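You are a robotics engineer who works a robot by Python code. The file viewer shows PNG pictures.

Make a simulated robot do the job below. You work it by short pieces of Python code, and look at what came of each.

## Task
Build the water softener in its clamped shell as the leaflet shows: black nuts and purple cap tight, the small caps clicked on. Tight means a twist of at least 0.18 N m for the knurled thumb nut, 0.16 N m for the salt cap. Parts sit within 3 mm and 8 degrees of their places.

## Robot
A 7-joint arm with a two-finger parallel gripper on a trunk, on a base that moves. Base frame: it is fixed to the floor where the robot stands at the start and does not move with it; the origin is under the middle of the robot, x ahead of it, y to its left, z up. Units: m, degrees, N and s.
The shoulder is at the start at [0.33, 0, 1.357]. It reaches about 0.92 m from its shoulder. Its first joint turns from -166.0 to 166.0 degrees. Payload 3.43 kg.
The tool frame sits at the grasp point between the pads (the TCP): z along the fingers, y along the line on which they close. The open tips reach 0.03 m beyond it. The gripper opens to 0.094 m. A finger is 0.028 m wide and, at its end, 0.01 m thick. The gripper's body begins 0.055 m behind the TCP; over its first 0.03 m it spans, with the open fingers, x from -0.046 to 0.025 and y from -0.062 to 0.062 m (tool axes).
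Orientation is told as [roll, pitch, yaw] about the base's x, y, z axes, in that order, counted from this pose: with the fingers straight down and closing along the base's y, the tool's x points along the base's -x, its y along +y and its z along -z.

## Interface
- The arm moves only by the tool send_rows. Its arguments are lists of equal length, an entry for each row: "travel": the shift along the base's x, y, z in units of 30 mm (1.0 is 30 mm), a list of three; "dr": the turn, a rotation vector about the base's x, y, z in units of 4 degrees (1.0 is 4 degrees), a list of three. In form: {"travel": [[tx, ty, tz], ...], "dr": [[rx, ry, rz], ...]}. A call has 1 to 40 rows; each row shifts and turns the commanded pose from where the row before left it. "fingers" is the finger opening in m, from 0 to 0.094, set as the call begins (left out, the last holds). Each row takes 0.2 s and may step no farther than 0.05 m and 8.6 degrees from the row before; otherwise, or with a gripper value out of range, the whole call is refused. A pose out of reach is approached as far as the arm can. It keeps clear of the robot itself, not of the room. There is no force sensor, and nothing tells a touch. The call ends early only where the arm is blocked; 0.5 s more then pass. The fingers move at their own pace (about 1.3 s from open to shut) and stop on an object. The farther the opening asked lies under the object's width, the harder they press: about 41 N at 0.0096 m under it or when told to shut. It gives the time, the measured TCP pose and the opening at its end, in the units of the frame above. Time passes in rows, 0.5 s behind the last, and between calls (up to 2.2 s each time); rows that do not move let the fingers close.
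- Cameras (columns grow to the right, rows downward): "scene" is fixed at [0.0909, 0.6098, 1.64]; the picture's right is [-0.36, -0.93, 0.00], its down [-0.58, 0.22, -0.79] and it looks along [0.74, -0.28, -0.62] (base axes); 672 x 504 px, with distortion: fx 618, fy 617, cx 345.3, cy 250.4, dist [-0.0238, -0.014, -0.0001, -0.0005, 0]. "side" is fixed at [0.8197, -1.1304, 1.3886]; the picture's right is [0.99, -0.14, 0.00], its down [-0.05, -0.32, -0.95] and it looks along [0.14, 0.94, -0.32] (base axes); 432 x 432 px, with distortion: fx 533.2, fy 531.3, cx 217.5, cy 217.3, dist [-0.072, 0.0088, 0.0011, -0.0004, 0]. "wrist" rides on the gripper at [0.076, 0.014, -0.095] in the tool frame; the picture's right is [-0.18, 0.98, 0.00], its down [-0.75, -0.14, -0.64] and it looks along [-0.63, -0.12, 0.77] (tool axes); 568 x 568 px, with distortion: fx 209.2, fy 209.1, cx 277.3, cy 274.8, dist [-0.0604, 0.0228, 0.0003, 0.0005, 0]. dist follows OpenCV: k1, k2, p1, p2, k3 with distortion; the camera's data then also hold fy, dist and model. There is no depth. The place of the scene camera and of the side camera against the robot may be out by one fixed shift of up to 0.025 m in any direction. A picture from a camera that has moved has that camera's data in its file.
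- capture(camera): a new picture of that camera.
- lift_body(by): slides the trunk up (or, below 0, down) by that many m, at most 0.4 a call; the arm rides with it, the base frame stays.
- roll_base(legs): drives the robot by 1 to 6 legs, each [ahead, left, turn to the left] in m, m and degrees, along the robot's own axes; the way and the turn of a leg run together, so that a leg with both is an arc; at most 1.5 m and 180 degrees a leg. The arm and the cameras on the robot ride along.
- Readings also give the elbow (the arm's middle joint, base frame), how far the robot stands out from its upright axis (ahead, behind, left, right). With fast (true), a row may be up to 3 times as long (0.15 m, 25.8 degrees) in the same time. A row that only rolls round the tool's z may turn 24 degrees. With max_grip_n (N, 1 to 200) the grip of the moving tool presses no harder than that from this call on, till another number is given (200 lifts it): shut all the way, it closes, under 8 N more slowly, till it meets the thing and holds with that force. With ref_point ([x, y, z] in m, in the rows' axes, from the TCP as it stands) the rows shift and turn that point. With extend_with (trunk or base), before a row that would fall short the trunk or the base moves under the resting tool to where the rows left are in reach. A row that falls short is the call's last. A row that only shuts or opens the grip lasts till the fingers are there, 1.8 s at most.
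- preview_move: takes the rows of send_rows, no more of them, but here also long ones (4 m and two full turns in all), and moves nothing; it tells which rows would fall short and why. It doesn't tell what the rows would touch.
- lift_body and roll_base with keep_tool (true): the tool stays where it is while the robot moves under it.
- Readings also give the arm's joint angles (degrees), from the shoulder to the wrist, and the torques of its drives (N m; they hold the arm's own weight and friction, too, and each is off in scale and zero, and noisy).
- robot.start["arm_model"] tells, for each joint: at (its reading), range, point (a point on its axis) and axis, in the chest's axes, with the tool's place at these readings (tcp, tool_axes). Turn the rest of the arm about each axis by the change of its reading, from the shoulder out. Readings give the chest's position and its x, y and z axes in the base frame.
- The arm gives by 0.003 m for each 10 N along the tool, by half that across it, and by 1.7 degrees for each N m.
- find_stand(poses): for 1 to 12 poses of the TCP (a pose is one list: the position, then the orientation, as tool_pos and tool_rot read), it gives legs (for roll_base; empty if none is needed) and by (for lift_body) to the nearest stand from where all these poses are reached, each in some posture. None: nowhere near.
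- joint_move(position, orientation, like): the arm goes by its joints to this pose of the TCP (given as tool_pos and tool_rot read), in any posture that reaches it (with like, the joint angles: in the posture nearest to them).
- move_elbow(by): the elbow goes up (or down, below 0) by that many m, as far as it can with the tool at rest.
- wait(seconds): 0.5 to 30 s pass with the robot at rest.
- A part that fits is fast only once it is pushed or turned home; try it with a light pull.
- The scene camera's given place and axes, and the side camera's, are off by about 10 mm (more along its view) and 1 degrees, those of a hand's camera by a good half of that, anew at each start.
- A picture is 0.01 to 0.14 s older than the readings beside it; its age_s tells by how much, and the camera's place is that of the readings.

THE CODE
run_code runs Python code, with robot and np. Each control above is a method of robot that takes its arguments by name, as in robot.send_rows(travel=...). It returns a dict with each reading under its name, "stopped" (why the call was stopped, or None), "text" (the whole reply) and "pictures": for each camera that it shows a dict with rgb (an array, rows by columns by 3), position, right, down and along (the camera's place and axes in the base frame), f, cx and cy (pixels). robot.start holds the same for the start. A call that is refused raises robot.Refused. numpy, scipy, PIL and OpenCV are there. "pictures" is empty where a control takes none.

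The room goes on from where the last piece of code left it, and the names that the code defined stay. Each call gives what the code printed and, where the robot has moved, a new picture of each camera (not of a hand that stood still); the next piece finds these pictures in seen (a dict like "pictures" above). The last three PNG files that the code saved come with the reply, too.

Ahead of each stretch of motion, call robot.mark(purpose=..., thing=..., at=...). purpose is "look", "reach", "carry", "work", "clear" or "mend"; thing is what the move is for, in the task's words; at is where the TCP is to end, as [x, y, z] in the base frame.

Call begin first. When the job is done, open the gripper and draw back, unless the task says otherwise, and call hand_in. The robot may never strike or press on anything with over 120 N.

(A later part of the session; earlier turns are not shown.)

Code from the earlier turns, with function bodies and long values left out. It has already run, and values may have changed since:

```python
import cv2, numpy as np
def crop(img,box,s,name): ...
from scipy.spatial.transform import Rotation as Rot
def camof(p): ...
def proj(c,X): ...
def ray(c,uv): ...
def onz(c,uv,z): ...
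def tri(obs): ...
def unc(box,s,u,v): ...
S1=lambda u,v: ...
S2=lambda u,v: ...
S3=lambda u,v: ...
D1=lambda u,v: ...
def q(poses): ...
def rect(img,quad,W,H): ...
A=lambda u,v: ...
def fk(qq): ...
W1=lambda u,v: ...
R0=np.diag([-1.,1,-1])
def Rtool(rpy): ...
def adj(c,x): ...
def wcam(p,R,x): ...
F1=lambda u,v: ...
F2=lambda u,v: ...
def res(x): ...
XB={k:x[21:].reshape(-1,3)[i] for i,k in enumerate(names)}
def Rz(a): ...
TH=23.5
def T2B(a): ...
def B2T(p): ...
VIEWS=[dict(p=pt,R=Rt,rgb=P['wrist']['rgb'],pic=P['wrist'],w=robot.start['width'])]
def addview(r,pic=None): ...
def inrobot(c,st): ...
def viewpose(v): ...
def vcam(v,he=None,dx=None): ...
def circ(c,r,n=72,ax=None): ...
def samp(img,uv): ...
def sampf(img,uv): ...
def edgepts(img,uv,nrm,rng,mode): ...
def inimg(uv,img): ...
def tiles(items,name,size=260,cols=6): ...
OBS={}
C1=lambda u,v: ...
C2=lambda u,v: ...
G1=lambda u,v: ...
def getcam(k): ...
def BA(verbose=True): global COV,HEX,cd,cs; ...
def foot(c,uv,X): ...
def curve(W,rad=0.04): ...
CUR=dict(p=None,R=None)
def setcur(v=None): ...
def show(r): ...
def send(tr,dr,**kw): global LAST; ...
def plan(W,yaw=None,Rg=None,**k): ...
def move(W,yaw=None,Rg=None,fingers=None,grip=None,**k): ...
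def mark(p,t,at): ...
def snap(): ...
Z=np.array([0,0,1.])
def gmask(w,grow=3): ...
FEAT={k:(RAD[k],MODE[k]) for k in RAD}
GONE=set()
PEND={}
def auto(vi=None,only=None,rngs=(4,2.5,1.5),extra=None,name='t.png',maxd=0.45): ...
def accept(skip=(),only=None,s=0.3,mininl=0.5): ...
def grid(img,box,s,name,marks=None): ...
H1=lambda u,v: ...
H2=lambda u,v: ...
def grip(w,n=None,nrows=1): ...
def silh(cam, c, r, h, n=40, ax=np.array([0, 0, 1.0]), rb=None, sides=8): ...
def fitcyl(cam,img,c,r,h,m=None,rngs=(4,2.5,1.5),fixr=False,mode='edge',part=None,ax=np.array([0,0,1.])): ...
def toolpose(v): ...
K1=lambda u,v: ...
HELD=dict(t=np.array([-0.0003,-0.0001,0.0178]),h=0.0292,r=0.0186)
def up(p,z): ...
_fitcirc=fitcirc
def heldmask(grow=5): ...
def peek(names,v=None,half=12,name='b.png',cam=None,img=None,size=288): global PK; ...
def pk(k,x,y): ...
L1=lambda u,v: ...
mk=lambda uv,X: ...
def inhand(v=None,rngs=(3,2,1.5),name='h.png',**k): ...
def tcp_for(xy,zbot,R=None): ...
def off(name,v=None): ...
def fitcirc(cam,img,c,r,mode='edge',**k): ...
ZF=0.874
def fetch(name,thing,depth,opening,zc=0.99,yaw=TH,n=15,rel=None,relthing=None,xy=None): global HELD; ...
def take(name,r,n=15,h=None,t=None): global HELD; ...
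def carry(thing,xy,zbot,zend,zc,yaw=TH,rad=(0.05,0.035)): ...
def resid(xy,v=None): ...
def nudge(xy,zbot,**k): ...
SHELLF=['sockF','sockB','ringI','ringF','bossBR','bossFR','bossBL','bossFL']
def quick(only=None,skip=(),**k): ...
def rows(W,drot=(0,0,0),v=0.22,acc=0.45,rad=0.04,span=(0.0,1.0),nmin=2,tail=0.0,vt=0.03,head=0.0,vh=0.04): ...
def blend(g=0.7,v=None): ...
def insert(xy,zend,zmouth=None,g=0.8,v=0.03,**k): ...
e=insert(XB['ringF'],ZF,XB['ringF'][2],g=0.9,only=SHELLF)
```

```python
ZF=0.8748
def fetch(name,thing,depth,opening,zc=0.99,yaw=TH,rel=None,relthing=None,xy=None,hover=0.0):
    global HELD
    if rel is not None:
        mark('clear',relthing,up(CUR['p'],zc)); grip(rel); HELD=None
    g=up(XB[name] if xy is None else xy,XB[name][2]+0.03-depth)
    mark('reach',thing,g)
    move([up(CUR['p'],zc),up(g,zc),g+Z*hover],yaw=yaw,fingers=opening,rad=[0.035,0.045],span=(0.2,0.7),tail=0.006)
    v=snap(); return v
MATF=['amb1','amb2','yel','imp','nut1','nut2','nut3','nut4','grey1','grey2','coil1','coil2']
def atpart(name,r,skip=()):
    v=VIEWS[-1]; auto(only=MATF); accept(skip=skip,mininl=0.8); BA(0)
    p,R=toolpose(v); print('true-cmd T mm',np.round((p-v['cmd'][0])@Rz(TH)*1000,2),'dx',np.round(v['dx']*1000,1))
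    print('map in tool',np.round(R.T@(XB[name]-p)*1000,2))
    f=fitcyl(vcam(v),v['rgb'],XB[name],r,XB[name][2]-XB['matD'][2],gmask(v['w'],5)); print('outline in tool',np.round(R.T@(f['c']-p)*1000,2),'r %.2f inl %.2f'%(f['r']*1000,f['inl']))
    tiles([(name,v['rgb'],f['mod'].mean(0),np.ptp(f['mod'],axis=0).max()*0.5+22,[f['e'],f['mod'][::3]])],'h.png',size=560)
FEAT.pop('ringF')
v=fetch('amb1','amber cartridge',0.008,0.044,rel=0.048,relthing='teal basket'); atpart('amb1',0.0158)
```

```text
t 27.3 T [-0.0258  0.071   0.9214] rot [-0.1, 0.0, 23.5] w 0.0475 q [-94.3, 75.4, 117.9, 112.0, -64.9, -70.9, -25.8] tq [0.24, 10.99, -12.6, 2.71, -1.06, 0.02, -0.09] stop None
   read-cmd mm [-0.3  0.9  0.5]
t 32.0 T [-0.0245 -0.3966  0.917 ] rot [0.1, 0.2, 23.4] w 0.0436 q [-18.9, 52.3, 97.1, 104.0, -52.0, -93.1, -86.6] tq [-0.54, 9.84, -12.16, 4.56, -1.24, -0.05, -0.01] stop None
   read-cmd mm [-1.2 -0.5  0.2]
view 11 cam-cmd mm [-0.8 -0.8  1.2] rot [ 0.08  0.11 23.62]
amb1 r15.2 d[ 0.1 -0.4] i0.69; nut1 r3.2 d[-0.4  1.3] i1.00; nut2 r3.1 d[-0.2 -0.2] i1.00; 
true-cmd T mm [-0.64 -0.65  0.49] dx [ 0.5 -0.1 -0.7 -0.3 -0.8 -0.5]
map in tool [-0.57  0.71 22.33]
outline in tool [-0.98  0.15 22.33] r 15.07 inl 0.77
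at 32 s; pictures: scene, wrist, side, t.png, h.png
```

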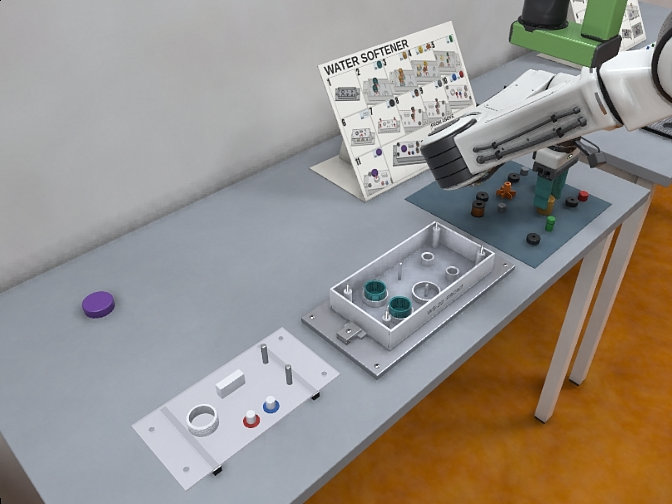

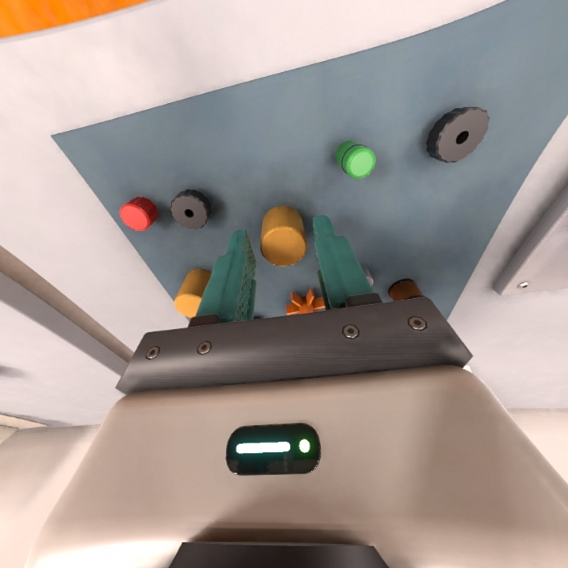

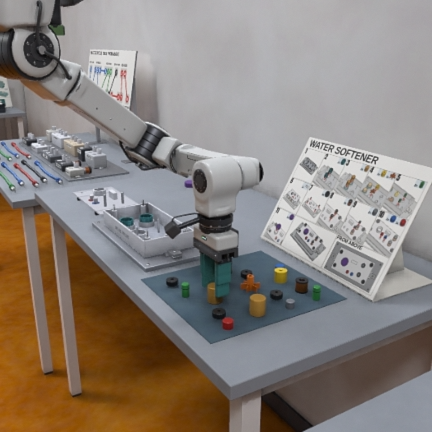

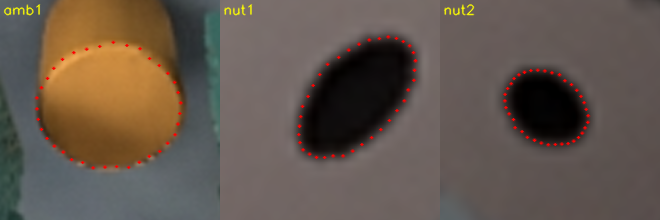

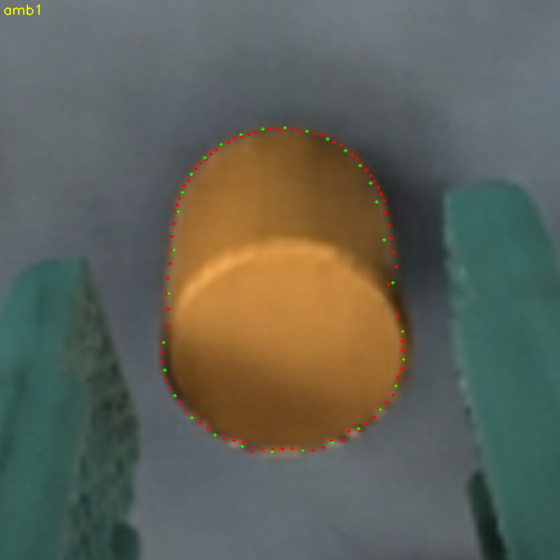

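```python
def show(r):
    print('t',r['clock'],'T',B2T(r['tool_pos']),'rot',r['tool_rot'],'w',r['width'],'elb',B2T(r['elbow']).round(2),'q',r['joint angles'],'tq',r['joint torques'],'stop',r['stopped'])
def carry(thing,xy,zbot,zend,zc,yaw=TH,rad=(0.05,0.035),Rg=None):
    Rg=Rtool([0,0,yaw]) if Rg is None else Rg; tg=tcp_for(xy,zbot,Rg); zc=zc+HELD['t'][2]+HELD['h']
    mark('carry',thing,tcp_for(xy,zend,Rg))
    move([up(CUR['p'],zc),up(tg,zc),tg],Rg=Rg,rad=list(rad),span=(0.1,0.7),tail=0.006)
blend(0.4)
take('amb1',0.0158); HELD['t'][0]=-0.001
XB['basB']=up(XB['ringB'],0.9042); XB['basF']=up(XB['ringF'],0.9042)
carry('amber cartridge',XB['basB'],0.9042+0.012,0.877,0.965)
FEAT['basF']=(.0178,'ridge')
v=quick(only=SHELLF+['basF'],skip=['basF']); t=inhand(); off('basB')
print(B2T(PEND['basF'][1]['c']))
```

```text
t 33.9 T [-0.0236 -0.3971  0.9183] rot [0.1, 0.3, 23.4] w 0.03 elb [-0.01 -0.06  1.12] q [-18.8, 52.3, 96.9, 103.8, -52.0, -93.2, -86.5] tq [0.83, 10.12, -12.33, 4.36, -1.27, -0.07, -0.07] stop None
   read-cmd mm [ 0.  -0.2  1.3]
{'t': array([-0.0006, -0.0001,  0.0223]), 'r': 0.0158, 'h': np.float64(0.03628067827162085)}
t 38.6 T [0.0324 0.0706 0.9759] rot [0.2, 0.3, 23.4] w 0.03 elb [-0.25  0.23  1.25] q [-88.6, 73.8, 105.9, 108.5, -69.4, -80.9, -24.0] tq [0.2, 10.8, -13.08, 2.07, -1.18, 0.01, -0.03] stop None
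   read-cmd mm [-0.3  0.7  1.1]
view 12 cam-cmd mm [-0.4  0.9 -0.3] rot [ 0.07  0.17 23.61]
sockF r8.4 d[0.  1.8] i1.00; sockB r8.3 d[-0.3  2. ] i1.00; ringI r23.5 d[-0.1  1.5] i1.00; bossBR r7.2 d[-0.2  2.3] i0.90; bossBL r7.0 d[-0.9  1.1] i0.74; bossFL r7.0 d[-0.2  0.9] i0.85; basF r18.4 d[0.8 1.8] i0.61; 
true-cmd T mm [0.05 0.06 0.28] dx [ 0.5 -0.8  0.5 -1.3 -0.4 -1.2] rot [-0.01  0.18 23.54]
in hand [-0.44 -0.07 22.33] r 15.15 inl 0.84
part bottom - basB mm [-0.14  0.05 12.27]
[-0.0234  0.0717  0.9042]
at 39 s; pictures: scene, wrist, side, t.png, h.png
```

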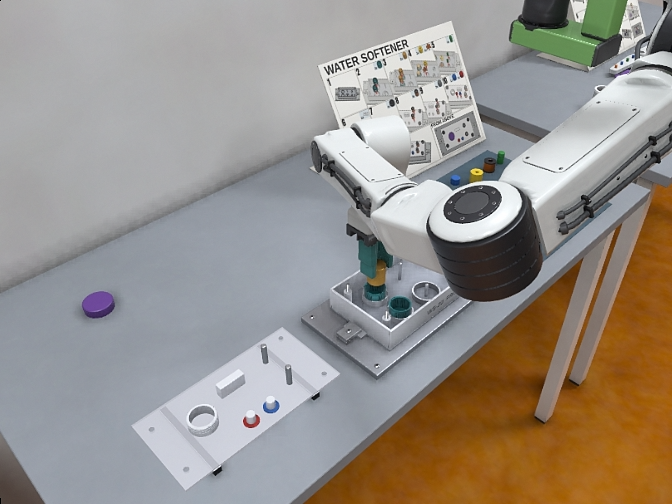

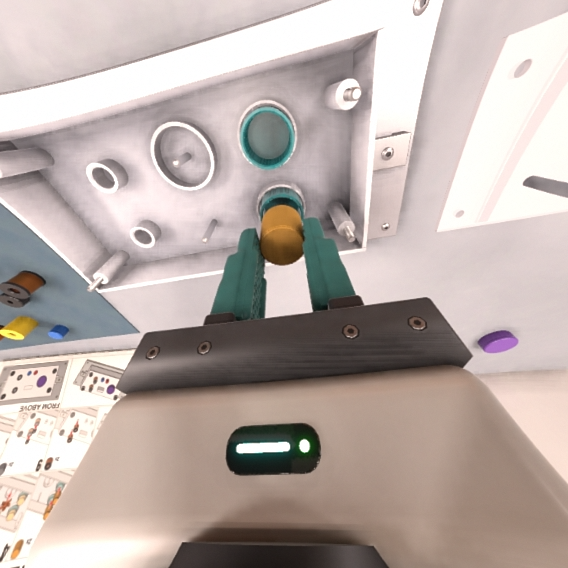

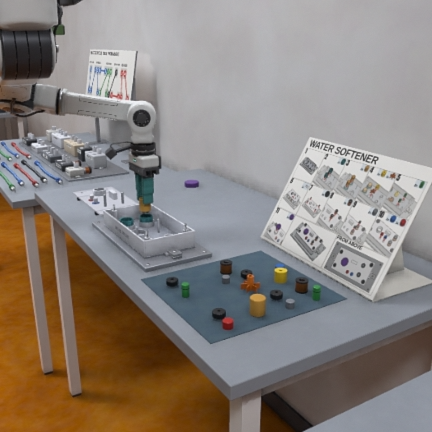

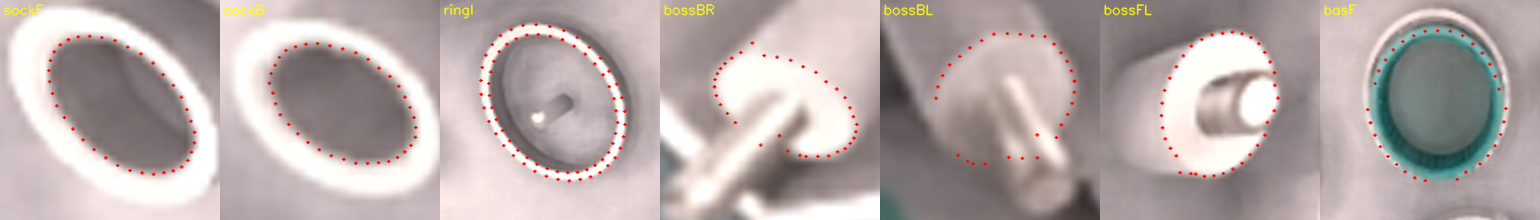

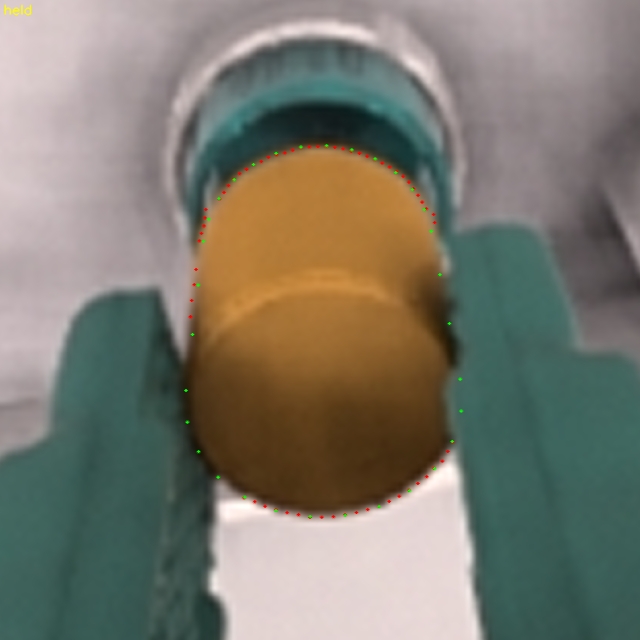

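```python
def mkmask(v,held=True):
    m=gmask(v['w'])|(heldmask() if held else 0)
    return lambda uv,X: m[np.clip(uv[:,1].round().astype(int),0,567),np.clip(uv[:,0].round().astype(int),0,567)]==0
HELD['r']=0.0155
it=[]
for k in ['basB','basF']:
    for rr,md in [(0.0163,'up'),(0.0192,'edge')]:
        f=_fitcirc(vcam(v),v['rgb'],XB[k],rr,md,rngs=(2,1.5),fixr=(k=='basB'),mask=mkmask(v),n=144)
        if f: print(k,md,np.round((f['c']-XB[k])@Rz(TH)*1000,2),f['r'],f['inl']); it.append((k,v['rgb'],f['uv'],42,[f['e'][::2],proj(vcam(v),circ(f['c'],f['r']))]))
tiles(it,'a.png',size=380)
```

```text
basB up [-0.71  0.49  0.  ] 0.0163 0.3263888888888889
basB edge [0.06 0.6  0.  ] 0.0192 0.2569444444444444
basF up [-0.41  0.78  0.  ] 0.016495723604640362 0.8194444444444444
basF edge [0.08 0.79 0.  ] 0.018619457280768578 0.7916666666666666
at 39 s; pictures: a.png
```

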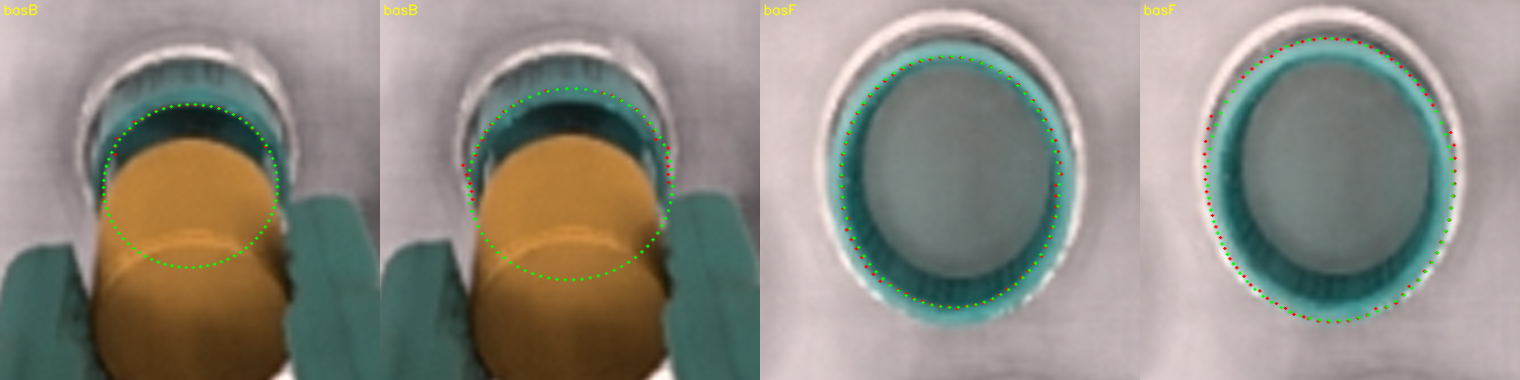

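```python
XB['basB']=XB['basB']+Rz(TH)@[-0.0001,0.0005,0]; XB['basF']=XB['basF']+Rz(TH)@[0.0,0.00075,0]
FEAT.pop('basF'); HELD['t'][0]=-0.0007
e=insert(XB['basB'],0.877,0.9042,g=0.7,only=SHELLF); inhand()
```

```text
t 40.6 T [0.0322 0.0709 0.9358] rot [0.2, 0.3, 23.4] w 0.03 elb [-0.25  0.22  1.22] q [-88.5, 70.5, 108.8, 105.0, -65.8, -78.3, -22.5] tq [0.45, 11.29, -13.11, 2.75, -1.13, -0.05, -0.03] stop None
   read-cmd mm [-0.6  0.2  0.2]
view 13 cam-cmd mm [-0.8  0.8  0.5] rot [ 0.13  0.18 23.62]
sockF r8.5 d[-0.3  1.5] i1.00; sockB r8.5 d[-0.4  1.6] i1.00; ringI r23.6 d[-0.4  1.3] i1.00; bossBR r7.2 d[-0.4  1.8] i0.86; bossBL r6.9 d[-0.6  1.4] i0.60; bossFL r7.0 d[-0.5  1.1] i0.76; 
true-cmd T mm [-0.06  0.08  0.66] dx [ 0.7 -0.8  0.1 -0.9 -0.5 -1. ] rot [ 0.07  0.18 23.57]
resid T mm [ -0.21   0.16 -26.54] zbot 0.8777
in hand [ 0.19 -0.08 22.33] r 15.70 inl 0.67
at 41 s; pictures: scene, wrist, side, t.png, h.png
```

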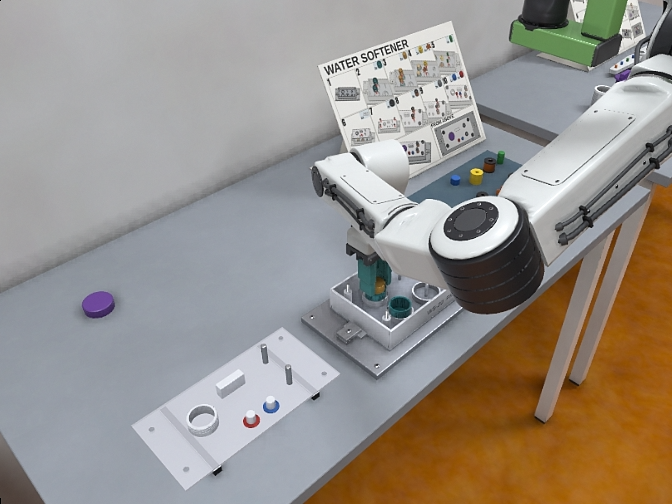

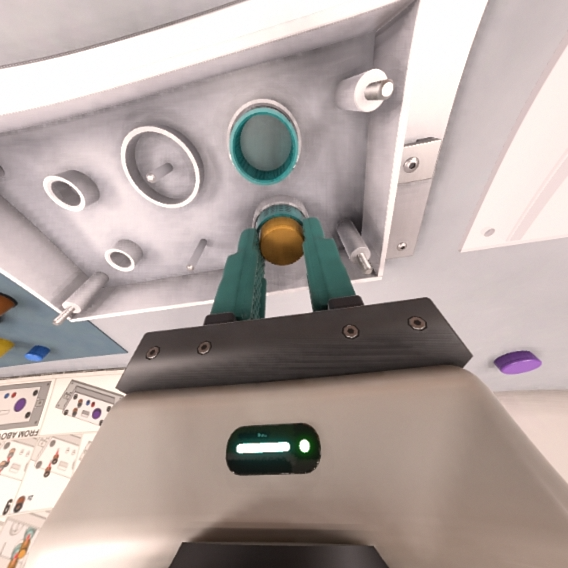

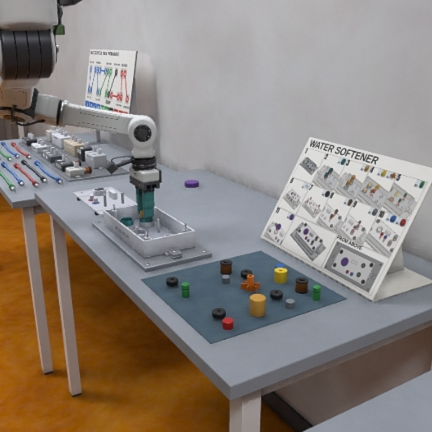

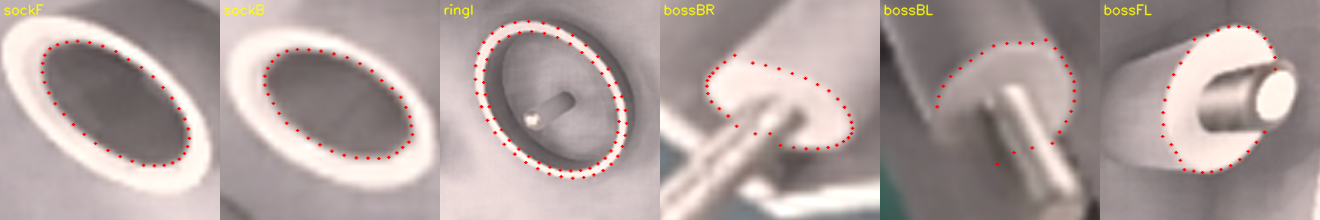

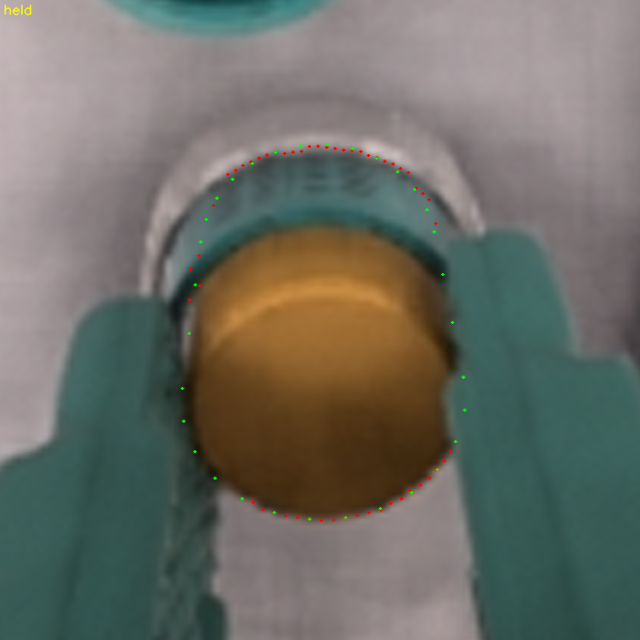

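```python
v=fetch('amb2','amber cartridge',0.008,0.044,rel=0.044,relthing='amber cartridge'); atpart('amb2',0.0155)
```

```text
t 41.4 T [0.0324 0.071  0.9354] rot [0.2, 0.3, 23.4] w 0.0442 elb [-0.25  0.22  1.22] q [-88.4, 70.5, 108.8, 104.9, -65.8, -78.2, -22.5] tq [-0.12, 11.35, -13.69, 3.0, -1.14, -0.1, -0.03] stop None
   read-cmd mm [-0.4  0.4 -0.2]
t 46.3 T [ 0.0194 -0.4843  0.9184] rot [0.2, 0.3, 23.4] w 0.0442 elb [ 0.01 -0.15  1.14] q [-1.6, 54.6, 86.3, 84.7, -54.5, -90.1, -82.0] tq [0.09, 12.38, -12.47, 4.0, -1.2, 0.0, -0.16] stop None
   read-cmd mm [-0.8 -0.8  1.4]
view 14 cam-cmd mm [-0.2  0.2  1. ] rot [ 0.16  0.21 23.56]
amb2 r15.5 d[ 0.2 -0.3] i0.78; imp r3.5 d[1.2 0.7] i1.00; coil1 r14.1 d[1.5 1.7] i0.69; nut2 r3.2 d[0.1 0.3] i1.00; nut4 r3.1 d[1.3 1.2] i1.00; grey1 r9.1 d[1. 1.] i1.00; grey2 r9.0 d[0.7 0.1] i0.93; 
true-cmd T mm [-0.17  0.17  0.48] dx [-0.1 -0.1 -0.5 -1.2 -0.2  0.6]
map in tool [-0.29 -0.17 22.38]
outline in tool [-0.66 -0.77 22.38] r 15.06 inl 0.75
at 46 s; pictures: scene, wrist, side, t.png, h.png
```

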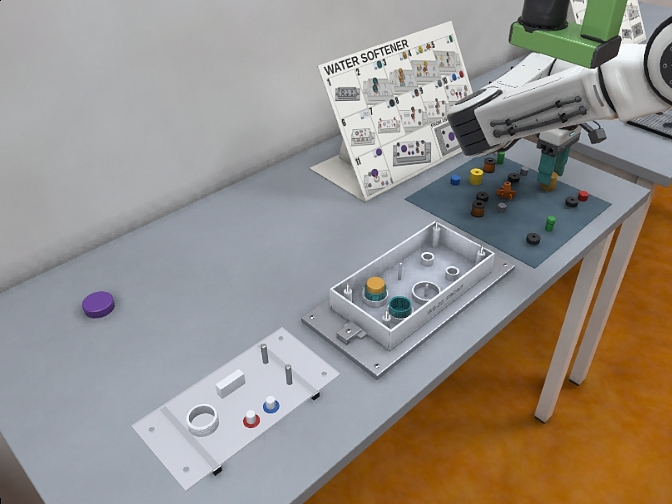

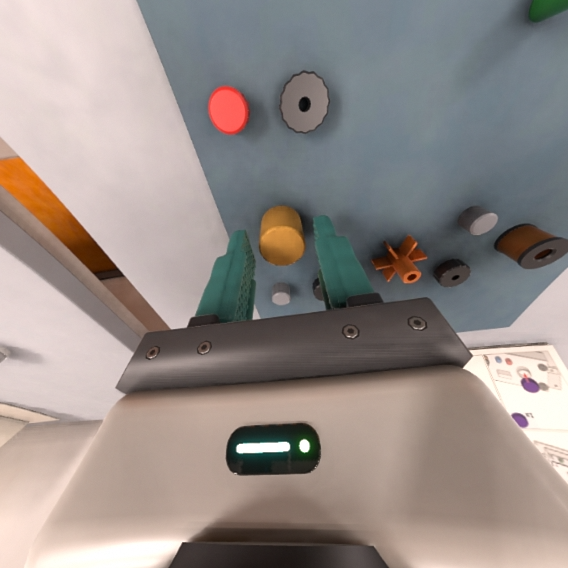

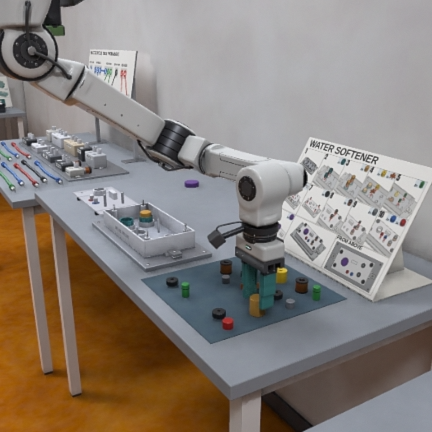

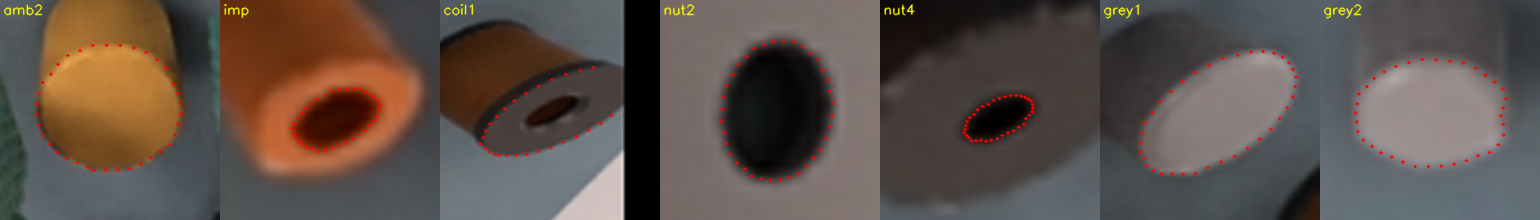

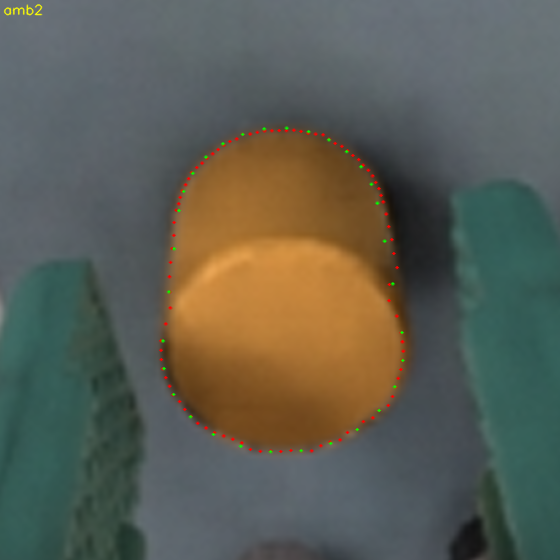

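```python
blend(0.4)
take('amb2',0.0155); HELD['t'][0]=-0.0003
carry('amber cartridge',XB['basF'],0.9042+0.006,0.877,0.965)
v=quick(only=SHELLF); t=inhand(); off('basF')
```

```text
t 48.2 T [ 0.0204 -0.4835  0.918 ] rot [0.1, 0.4, 23.5] w 0.0303 elb [ 0.01 -0.16  1.14] q [-1.6, 54.6, 86.1, 84.5, -54.7, -90.1, -81.8] tq [0.42, 12.16, -12.62, 3.31, -1.0, -0.05, 0.02] stop None
   read-cmd mm [-0.2  0.3  0.8]
{'t': array([-0.0003, -0.0001,  0.0224]), 'r': 0.0155, 'h': np.float64(0.036380924902095324)}
t 53.4 T [-0.0236  0.0708  0.9714] rot [0.1, 0.4, 23.5] w 0.0303 elb [-0.3   0.23  1.24] q [-96.9, 74.4, 110.1, 116.6, -66.8, -80.1, -24.6] tq [0.86, 10.55, -13.17, 2.28, -1.2, -0.07, -0.1] stop None
   read-cmd mm [0.9 0.4 2.4]
view 15 cam-cmd mm [ 0.9 -1.   1.4] rot [ 0.13  0.39 23.51]
sockF r8.3 d[-0.3 -1.5] i1.00; sockB r8.3 d[-0.2 -1.4] i1.00; ringI r23.7 d[-0.2 -1.2] i1.00; bossBR r7.4 d[-0.3 -1. ] i0.92; bossFR r7.3 d[-0.1 -2. ] i0.92; bossFL r7.1 d[-0.3 -0.8] i0.86; 
true-cmd T mm [ 0.75 -0.49  1.01] dx [-0.   0.8 -0.4  1.5 -1.4  0.1] rot [ 0.18  0.28 23.52]
in hand [ 0.12 -0.02 22.39] r 14.97 inl 0.85
part bottom - basF mm [ 0.46 -0.31  7.  ]
at 53 s; pictures: scene, wrist, side, t.png, h.png
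```

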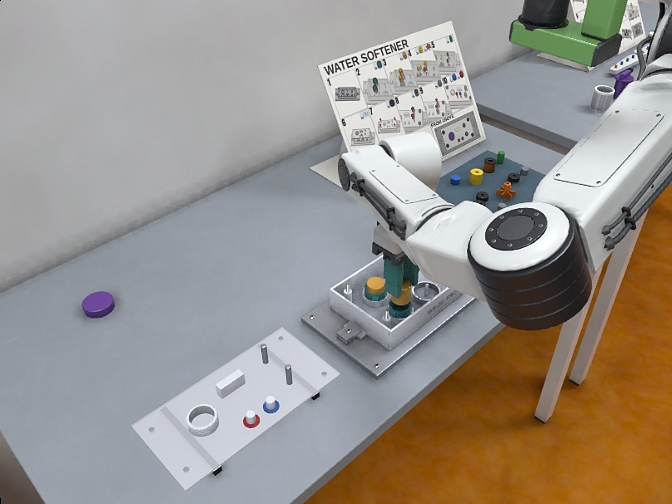

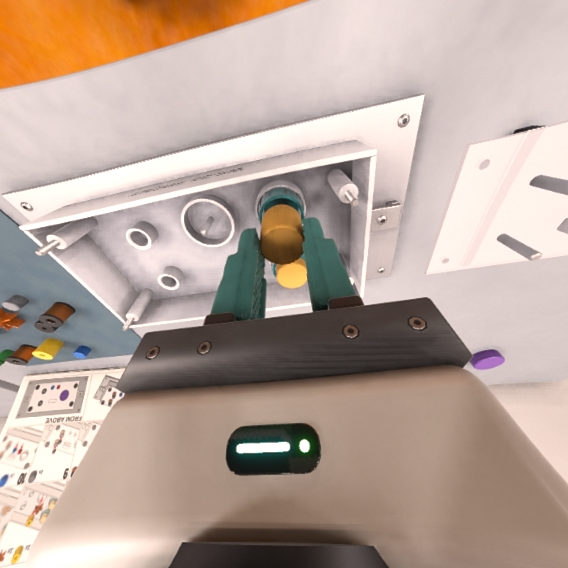

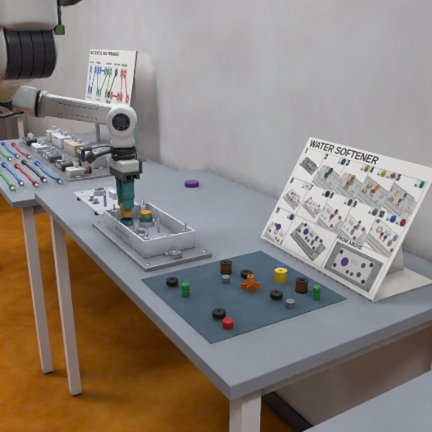

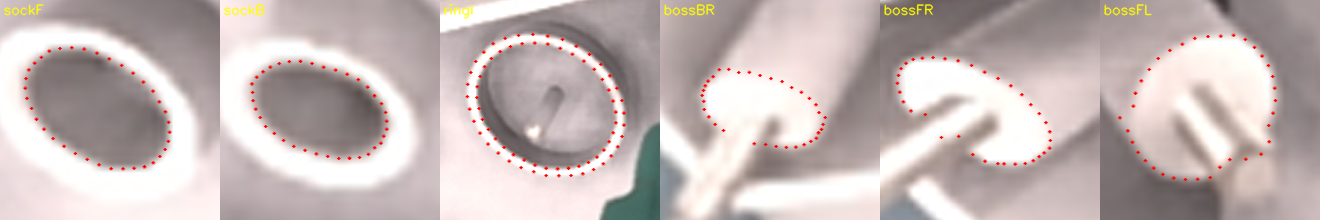

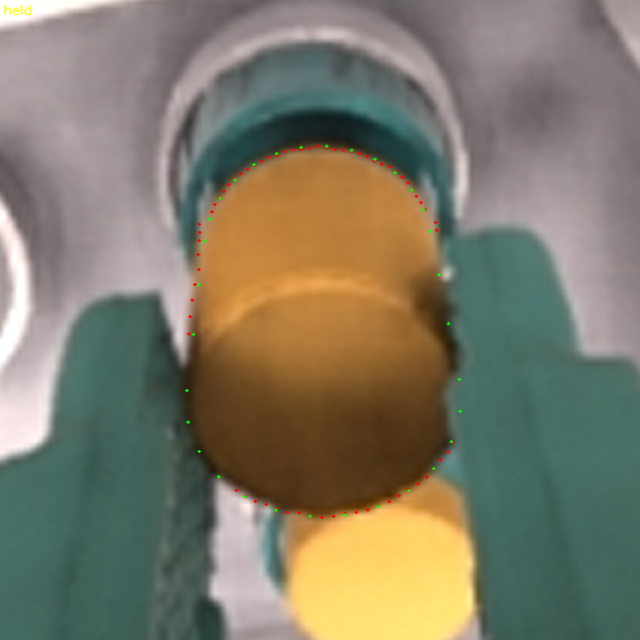

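```python
def blend(g=0.7,v=None,gr=0.8):
    p,R=toolpose(v or VIEWS[-1]); CUR['p']=CUR['p']+g*(p-CUR['p'])
    CUR['R']=Rot.from_rotvec(gr*Rot.from_matrix(R@CUR['R'].T).as_rotvec()).as_matrix()@CUR['R']
HELD['t'][:2]=[-0.0001,0]
e=insert(XB['basF'],0.877,0.9042,g=0.7,only=SHELLF); inhand()
```

```text
t 55.5 T [-0.0247  0.0709  0.9356] rot [0.1, 0.4, 23.5] w 0.0303 elb [-0.31  0.22  1.23] q [-96.9, 71.7, 113.1, 113.5, -63.4, -77.8, -23.4] tq [0.44, 9.97, -12.22, 3.01, -1.14, -0.05, -0.08] stop None
   read-cmd mm [-0.7  0.1 -0.2]
view 16 cam-cmd mm [-0.1  0.3  0.4] rot [ 0.09  0.35 23.55]
sockF r8.4 d[0.1 0.1] i1.00; sockB r8.3 d[0.1 0.2] i1.00; ringI r23.7 d[0.1 0.3] i0.87; bossBR r7.4 d[ 0.3 -0. ] i0.89; bossFR r7.3 d[0.1 0. ] i0.90; bossFL r7.1 d[-0.   0.3] i0.83; 
true-cmd T mm [0.07 0.03 0.38] dx [ 0.1 -0.3 -0.1  0.3  0.3 -0.3] rot [ 0.11  0.36 23.53]
resid T mm [ -0.07  -0.01 -26.82] zbot 0.8774
in hand [ 0.81 -0.22 22.39] r 15.60 inl 0.64
at 56 s; pictures: scene, wrist, side, t.png, h.png
```

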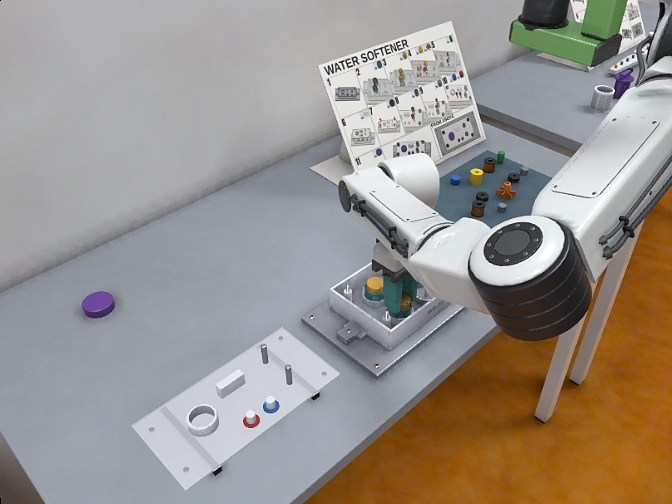

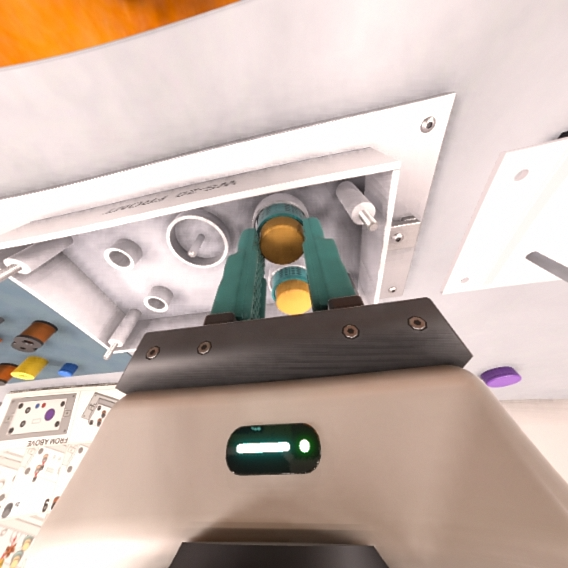

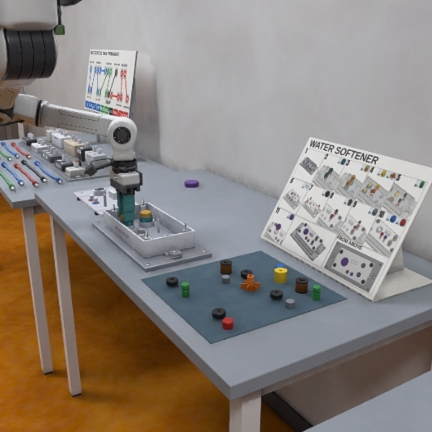

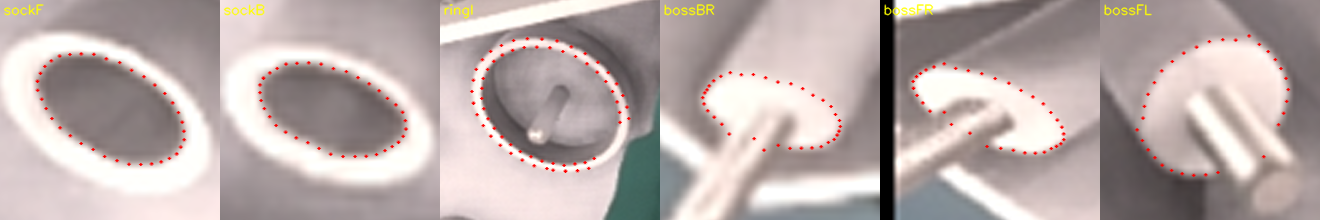

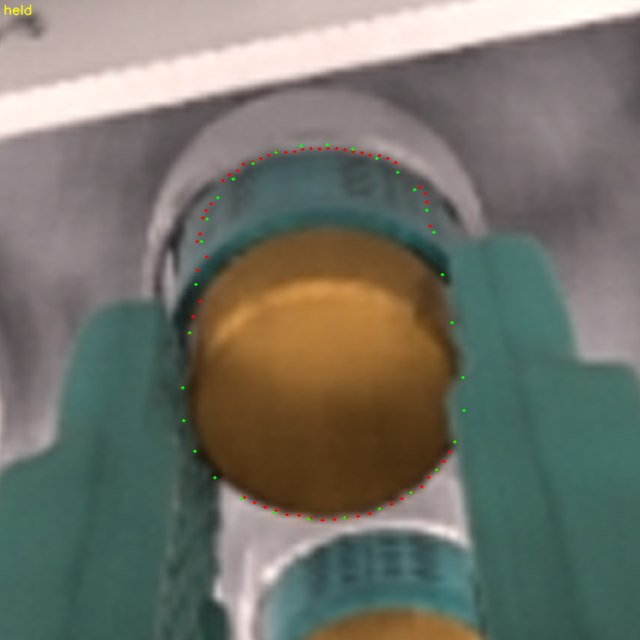

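```python
blend(0.5)
v=fetch('yel','yellow float',0.012,0.040,rel=0.044,relthing='amber cartridge'); atpart('yel',0.0142)
it=[]
for k in ['pin','ipin']:
    for vi in [4,5,6,12,13,15 if k=='ipin' else 5]:
        c=vcam(VIEWS[vi]); X=XB[k]; mid=proj(c,up(X,(X[2]+ZF)/2))[0]
        sl=proj(c,silh(c,X-Z*0.001,0.0024,X[2]-0.001-ZF,n=8,sides=6))
        it.append((k+str(vi),VIEWS[vi]['rgb'],mid,26,[sl]))
tiles(it,'a.png',size=260)
```

```text
t 56.5 T [-0.0246  0.071   0.9352] rot [0.1, 0.4, 23.5] w 0.0442 elb [-0.31  0.22  1.23] q [-96.9, 71.6, 113.1, 113.4, -63.4, -77.8, -23.4] tq [-0.15, 11.31, -12.06, 3.32, -1.1, 0.0, -0.08] stop None
   read-cmd mm [-0.6  0.2 -0.8]
t 61.4 T [ 0.1521 -0.3915  0.9051] rot [0.0, -0.4, 23.5] w 0.04 elb [ 0.02 -0.09  1.16] q [-13.2, 57.9, 86.5, 73.3, -57.9, -83.9, -61.1] tq [0.97, 13.52, -12.51, 3.34, -1.11, 0.03, -0.01] stop None
   read-cmd mm [ 2.4 -1.5  1.3]
view 17 cam-cmd mm [ 0.4 -0.1 -0.1] rot [-0.06 -0.27 23.68]
yel r14.0 d[0.4 0.1] i0.97; imp r3.5 d[0.4 0. ] i1.00; coil2 r14.0 d[0.7 0. ] i0.53; nut3 r3.1 d[ 0.4 -0.2] i1.00; nut4 r3.2 d[ 0.4 -0. ] i1.00; grey2 r8.9 d[0.5 0.7] i1.00; 
true-cmd T mm [-0.02 -0.3   0.11] dx [-0.3 -0.2  0.2 -0.6 -0.  -0.3]
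map in tool [-0.02  0.33 18.02]
outline in tool [-0.29  0.23 18.02] r 13.90 inl 0.94
at 61 s; pictures: scene, wrist, side, t.png, h.png, a.png
```

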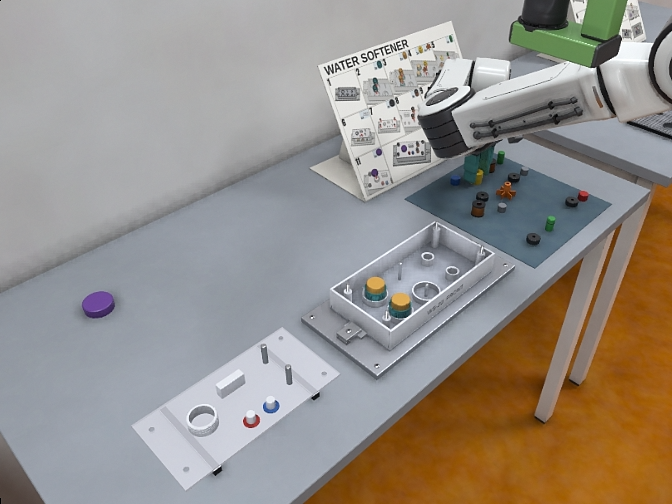

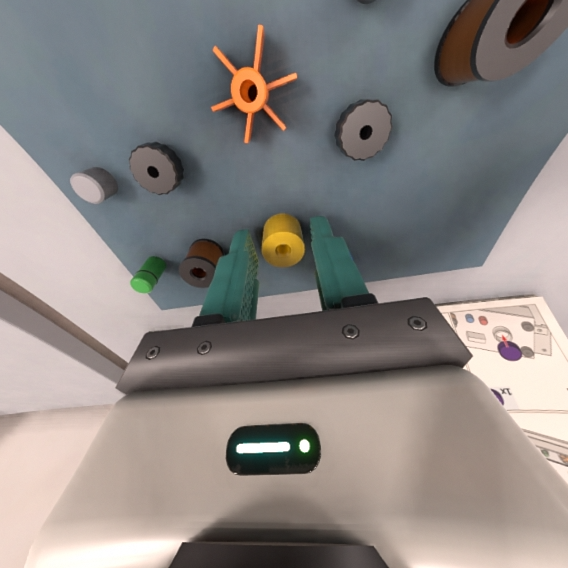

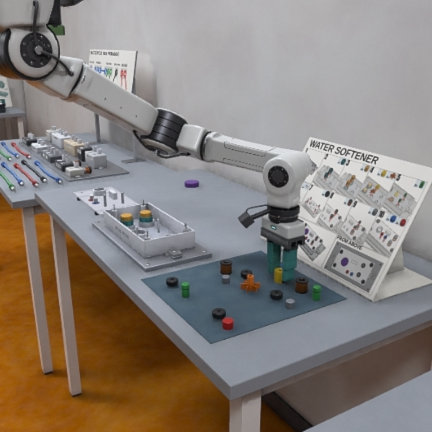

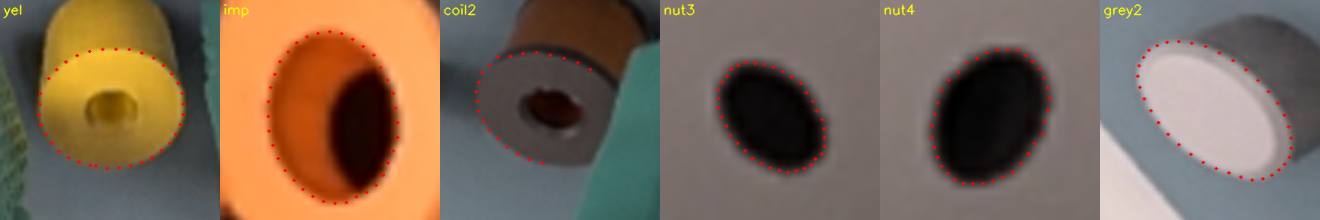

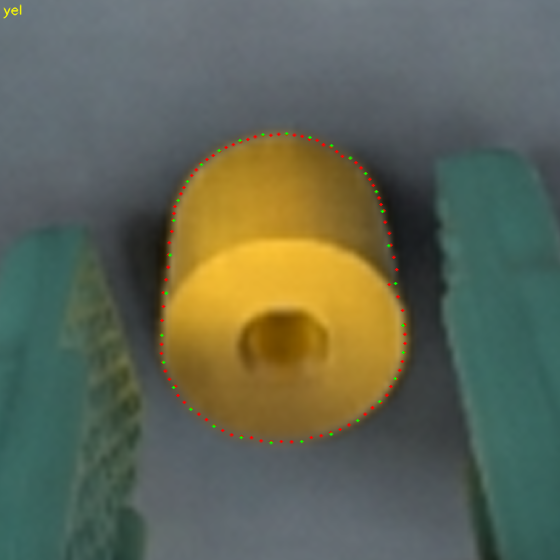

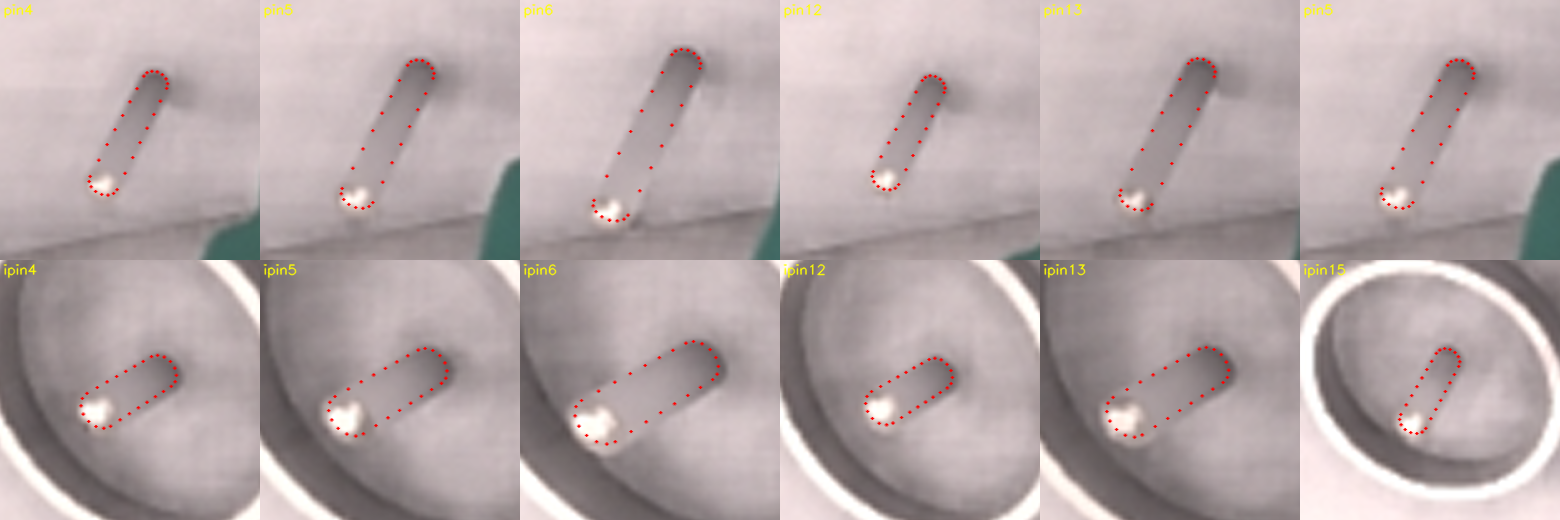

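```python
def blend(g=0.7,v=None,gr=0.4):
    p,R=toolpose(v or VIEWS[-1]); CUR['p']=CUR['p']+g*(p-CUR['p'])
    CUR['R']=Rot.from_rotvec(gr*Rot.from_matrix(R@CUR['R'].T).as_rotvec()).as_matrix()@CUR['R']
blend(0.4)
take('yel',0.014); HELD['t'][0]=-0.0002
carry('yellow float',XB['pin'],XB['pin'][2]+0.007,ZF,0.965)
v=quick(only=SHELLF); t=inhand(); off('pin')
c=vcam(v); X=XB['pin']
tiles([('pin',v['rgb'],proj(c,X)[0],30,[proj(c,silh(c,X-Z*0.001,0.0026,X[2]-0.001-ZF,n=8,sides=6))])],'a.png',size=560)
```

```text
t 63.3 T [ 0.1523 -0.3917  0.9055] rot [0.0, -0.4, 23.5] w 0.0268 elb [ 0.02 -0.09  1.16] q [-13.1, 57.9, 86.4, 73.3, -57.9, -84.0, -60.9] tq [0.05, 14.31, -12.57, 3.7, -1.13, -0.07, -0.08] stop None
   read-cmd mm [ 2.5 -1.5  1.7]
{'t': array([-0.    , -0.0001,  0.018 ]), 'r': 0.014, 'h': np.float64(0.027156874651291907)}
t 67.5 T [0.0391 0.0007 0.9638] rot [0.0, -0.3, 23.3] w 0.0268 elb [-0.22  0.21  1.21] q [-82.9, 67.8, 104.6, 112.8, -63.7, -85.8, -33.8] tq [0.8, 10.04, -13.05, 2.81, -1.15, 0.02, -0.01] stop None
   read-cmd mm [ 1.4  0.9 -0.3]
view 18 cam-cmd mm [ 1.3  1.  -0.9] rot [ 0.07 -0.17 23.64]
sockF r8.5 d[0.1 0.3] i1.00; sockB r8.4 d[-0.2  0.4] i1.00; ringI r23.6 d[0.  0.1] i1.00; bossBR r7.3 d[-0.1  0.6] i0.89; bossFR r7.1 d[0.4 0.1] i0.89; bossBL r7.2 d[-0.  -0.4] i0.82; bossFL r7.1 d[ 0.  -0.3] i0.64; 
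true-cmd T mm [ 1.43  0.34 -0.51] dx [-0.2 -0.1  0.4 -0.1 -1.  -0.6] rot [ 0.05 -0.23 23.6 ]
in hand [-0.53 -0.02 18.02] r 13.75 inl 0.98
part bottom - pin mm [1.62 0.34 6.49]
at 68 s; pictures: scene, wrist, side, t.png, h.png, a.png
```

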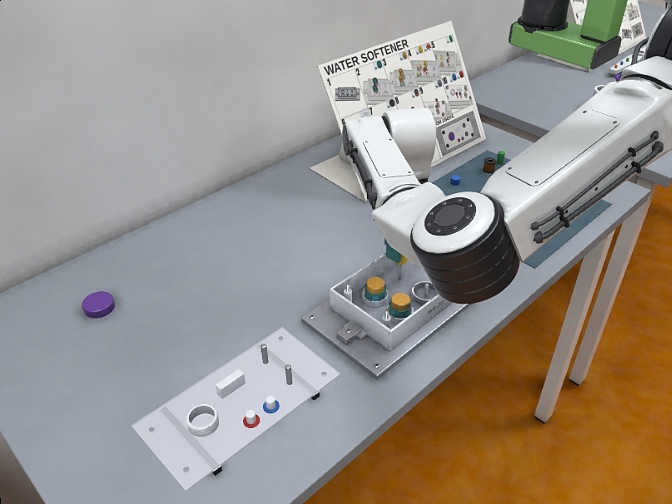

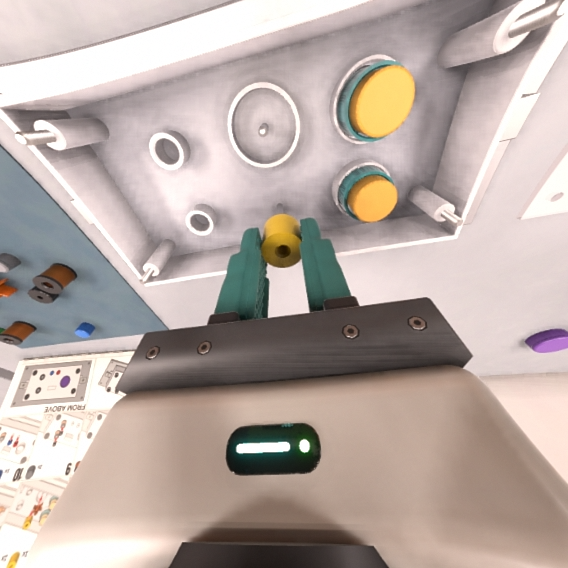

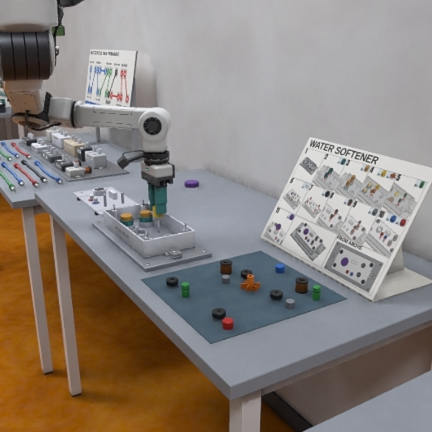

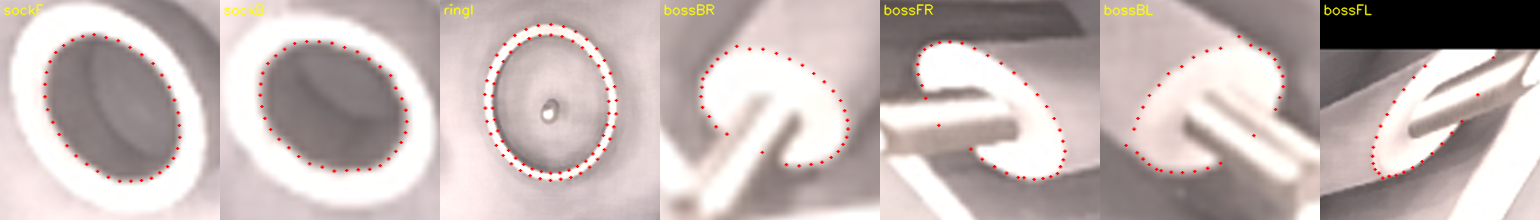

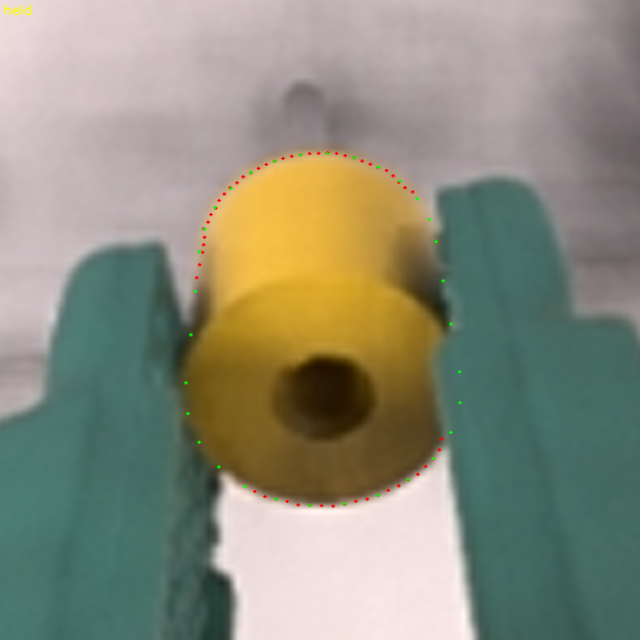

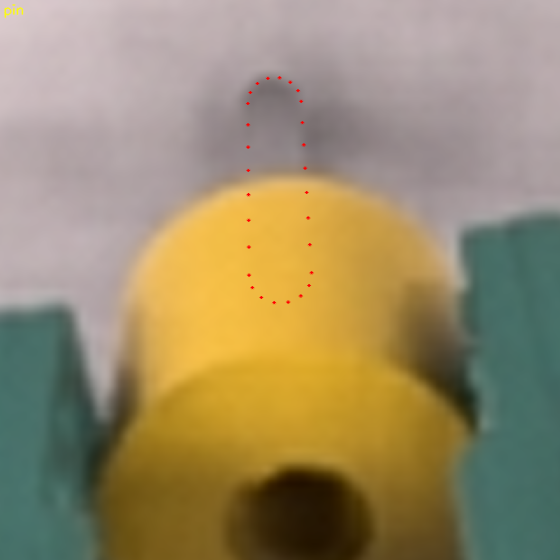

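```python
HELD['t'][:2]=[-0.0004,0]
e=insert(XB['pin'],ZF+0.0002,XB['pin'][2],g=0.9,only=SHELLF); inhand()
```

```text
t 70.0 T [0.0378 0.0009 0.9211] rot [-0.5, -0.4, 23.4] w 0.0267 elb [-0.22  0.2   1.18] q [-83.7, 64.4, 108.4, 109.1, -59.7, -82.1, -31.7] tq [-1.64, 10.17, -9.47, 2.52, -1.19, -1.02, 0.02] stop None
   read-cmd mm [0.4 0.8 0.9]
view 19 cam-cmd mm [ 0.3 -0.2  1.1] rot [-0.32 -0.38 23.48]
sockF r8.6 d[-0.  -0.6] i1.00; sockB r8.6 d[ 0.3 -0.5] i1.00; ringI r23.8 d[ 0.1 -0.1] i1.00; bossBR r7.4 d[ 0.6 -1.3] i0.83; bossBL r7.2 d[1.2 0.7] i0.82; 
true-cmd T mm [ 0.08 -0.14  0.42] dx [-0.1  0.1 -0.7 -0.  -0.5  1.9] rot [-0.33 -0.4  23.6 ]
resid T mm [  0.32  -0.41 -36.54] zbot 0.8754
in hand [-0.95 -0.12 18.03] r 13.64 inl 0.91
at 70 s; pictures: scene, wrist, side, t.png, h.png
```

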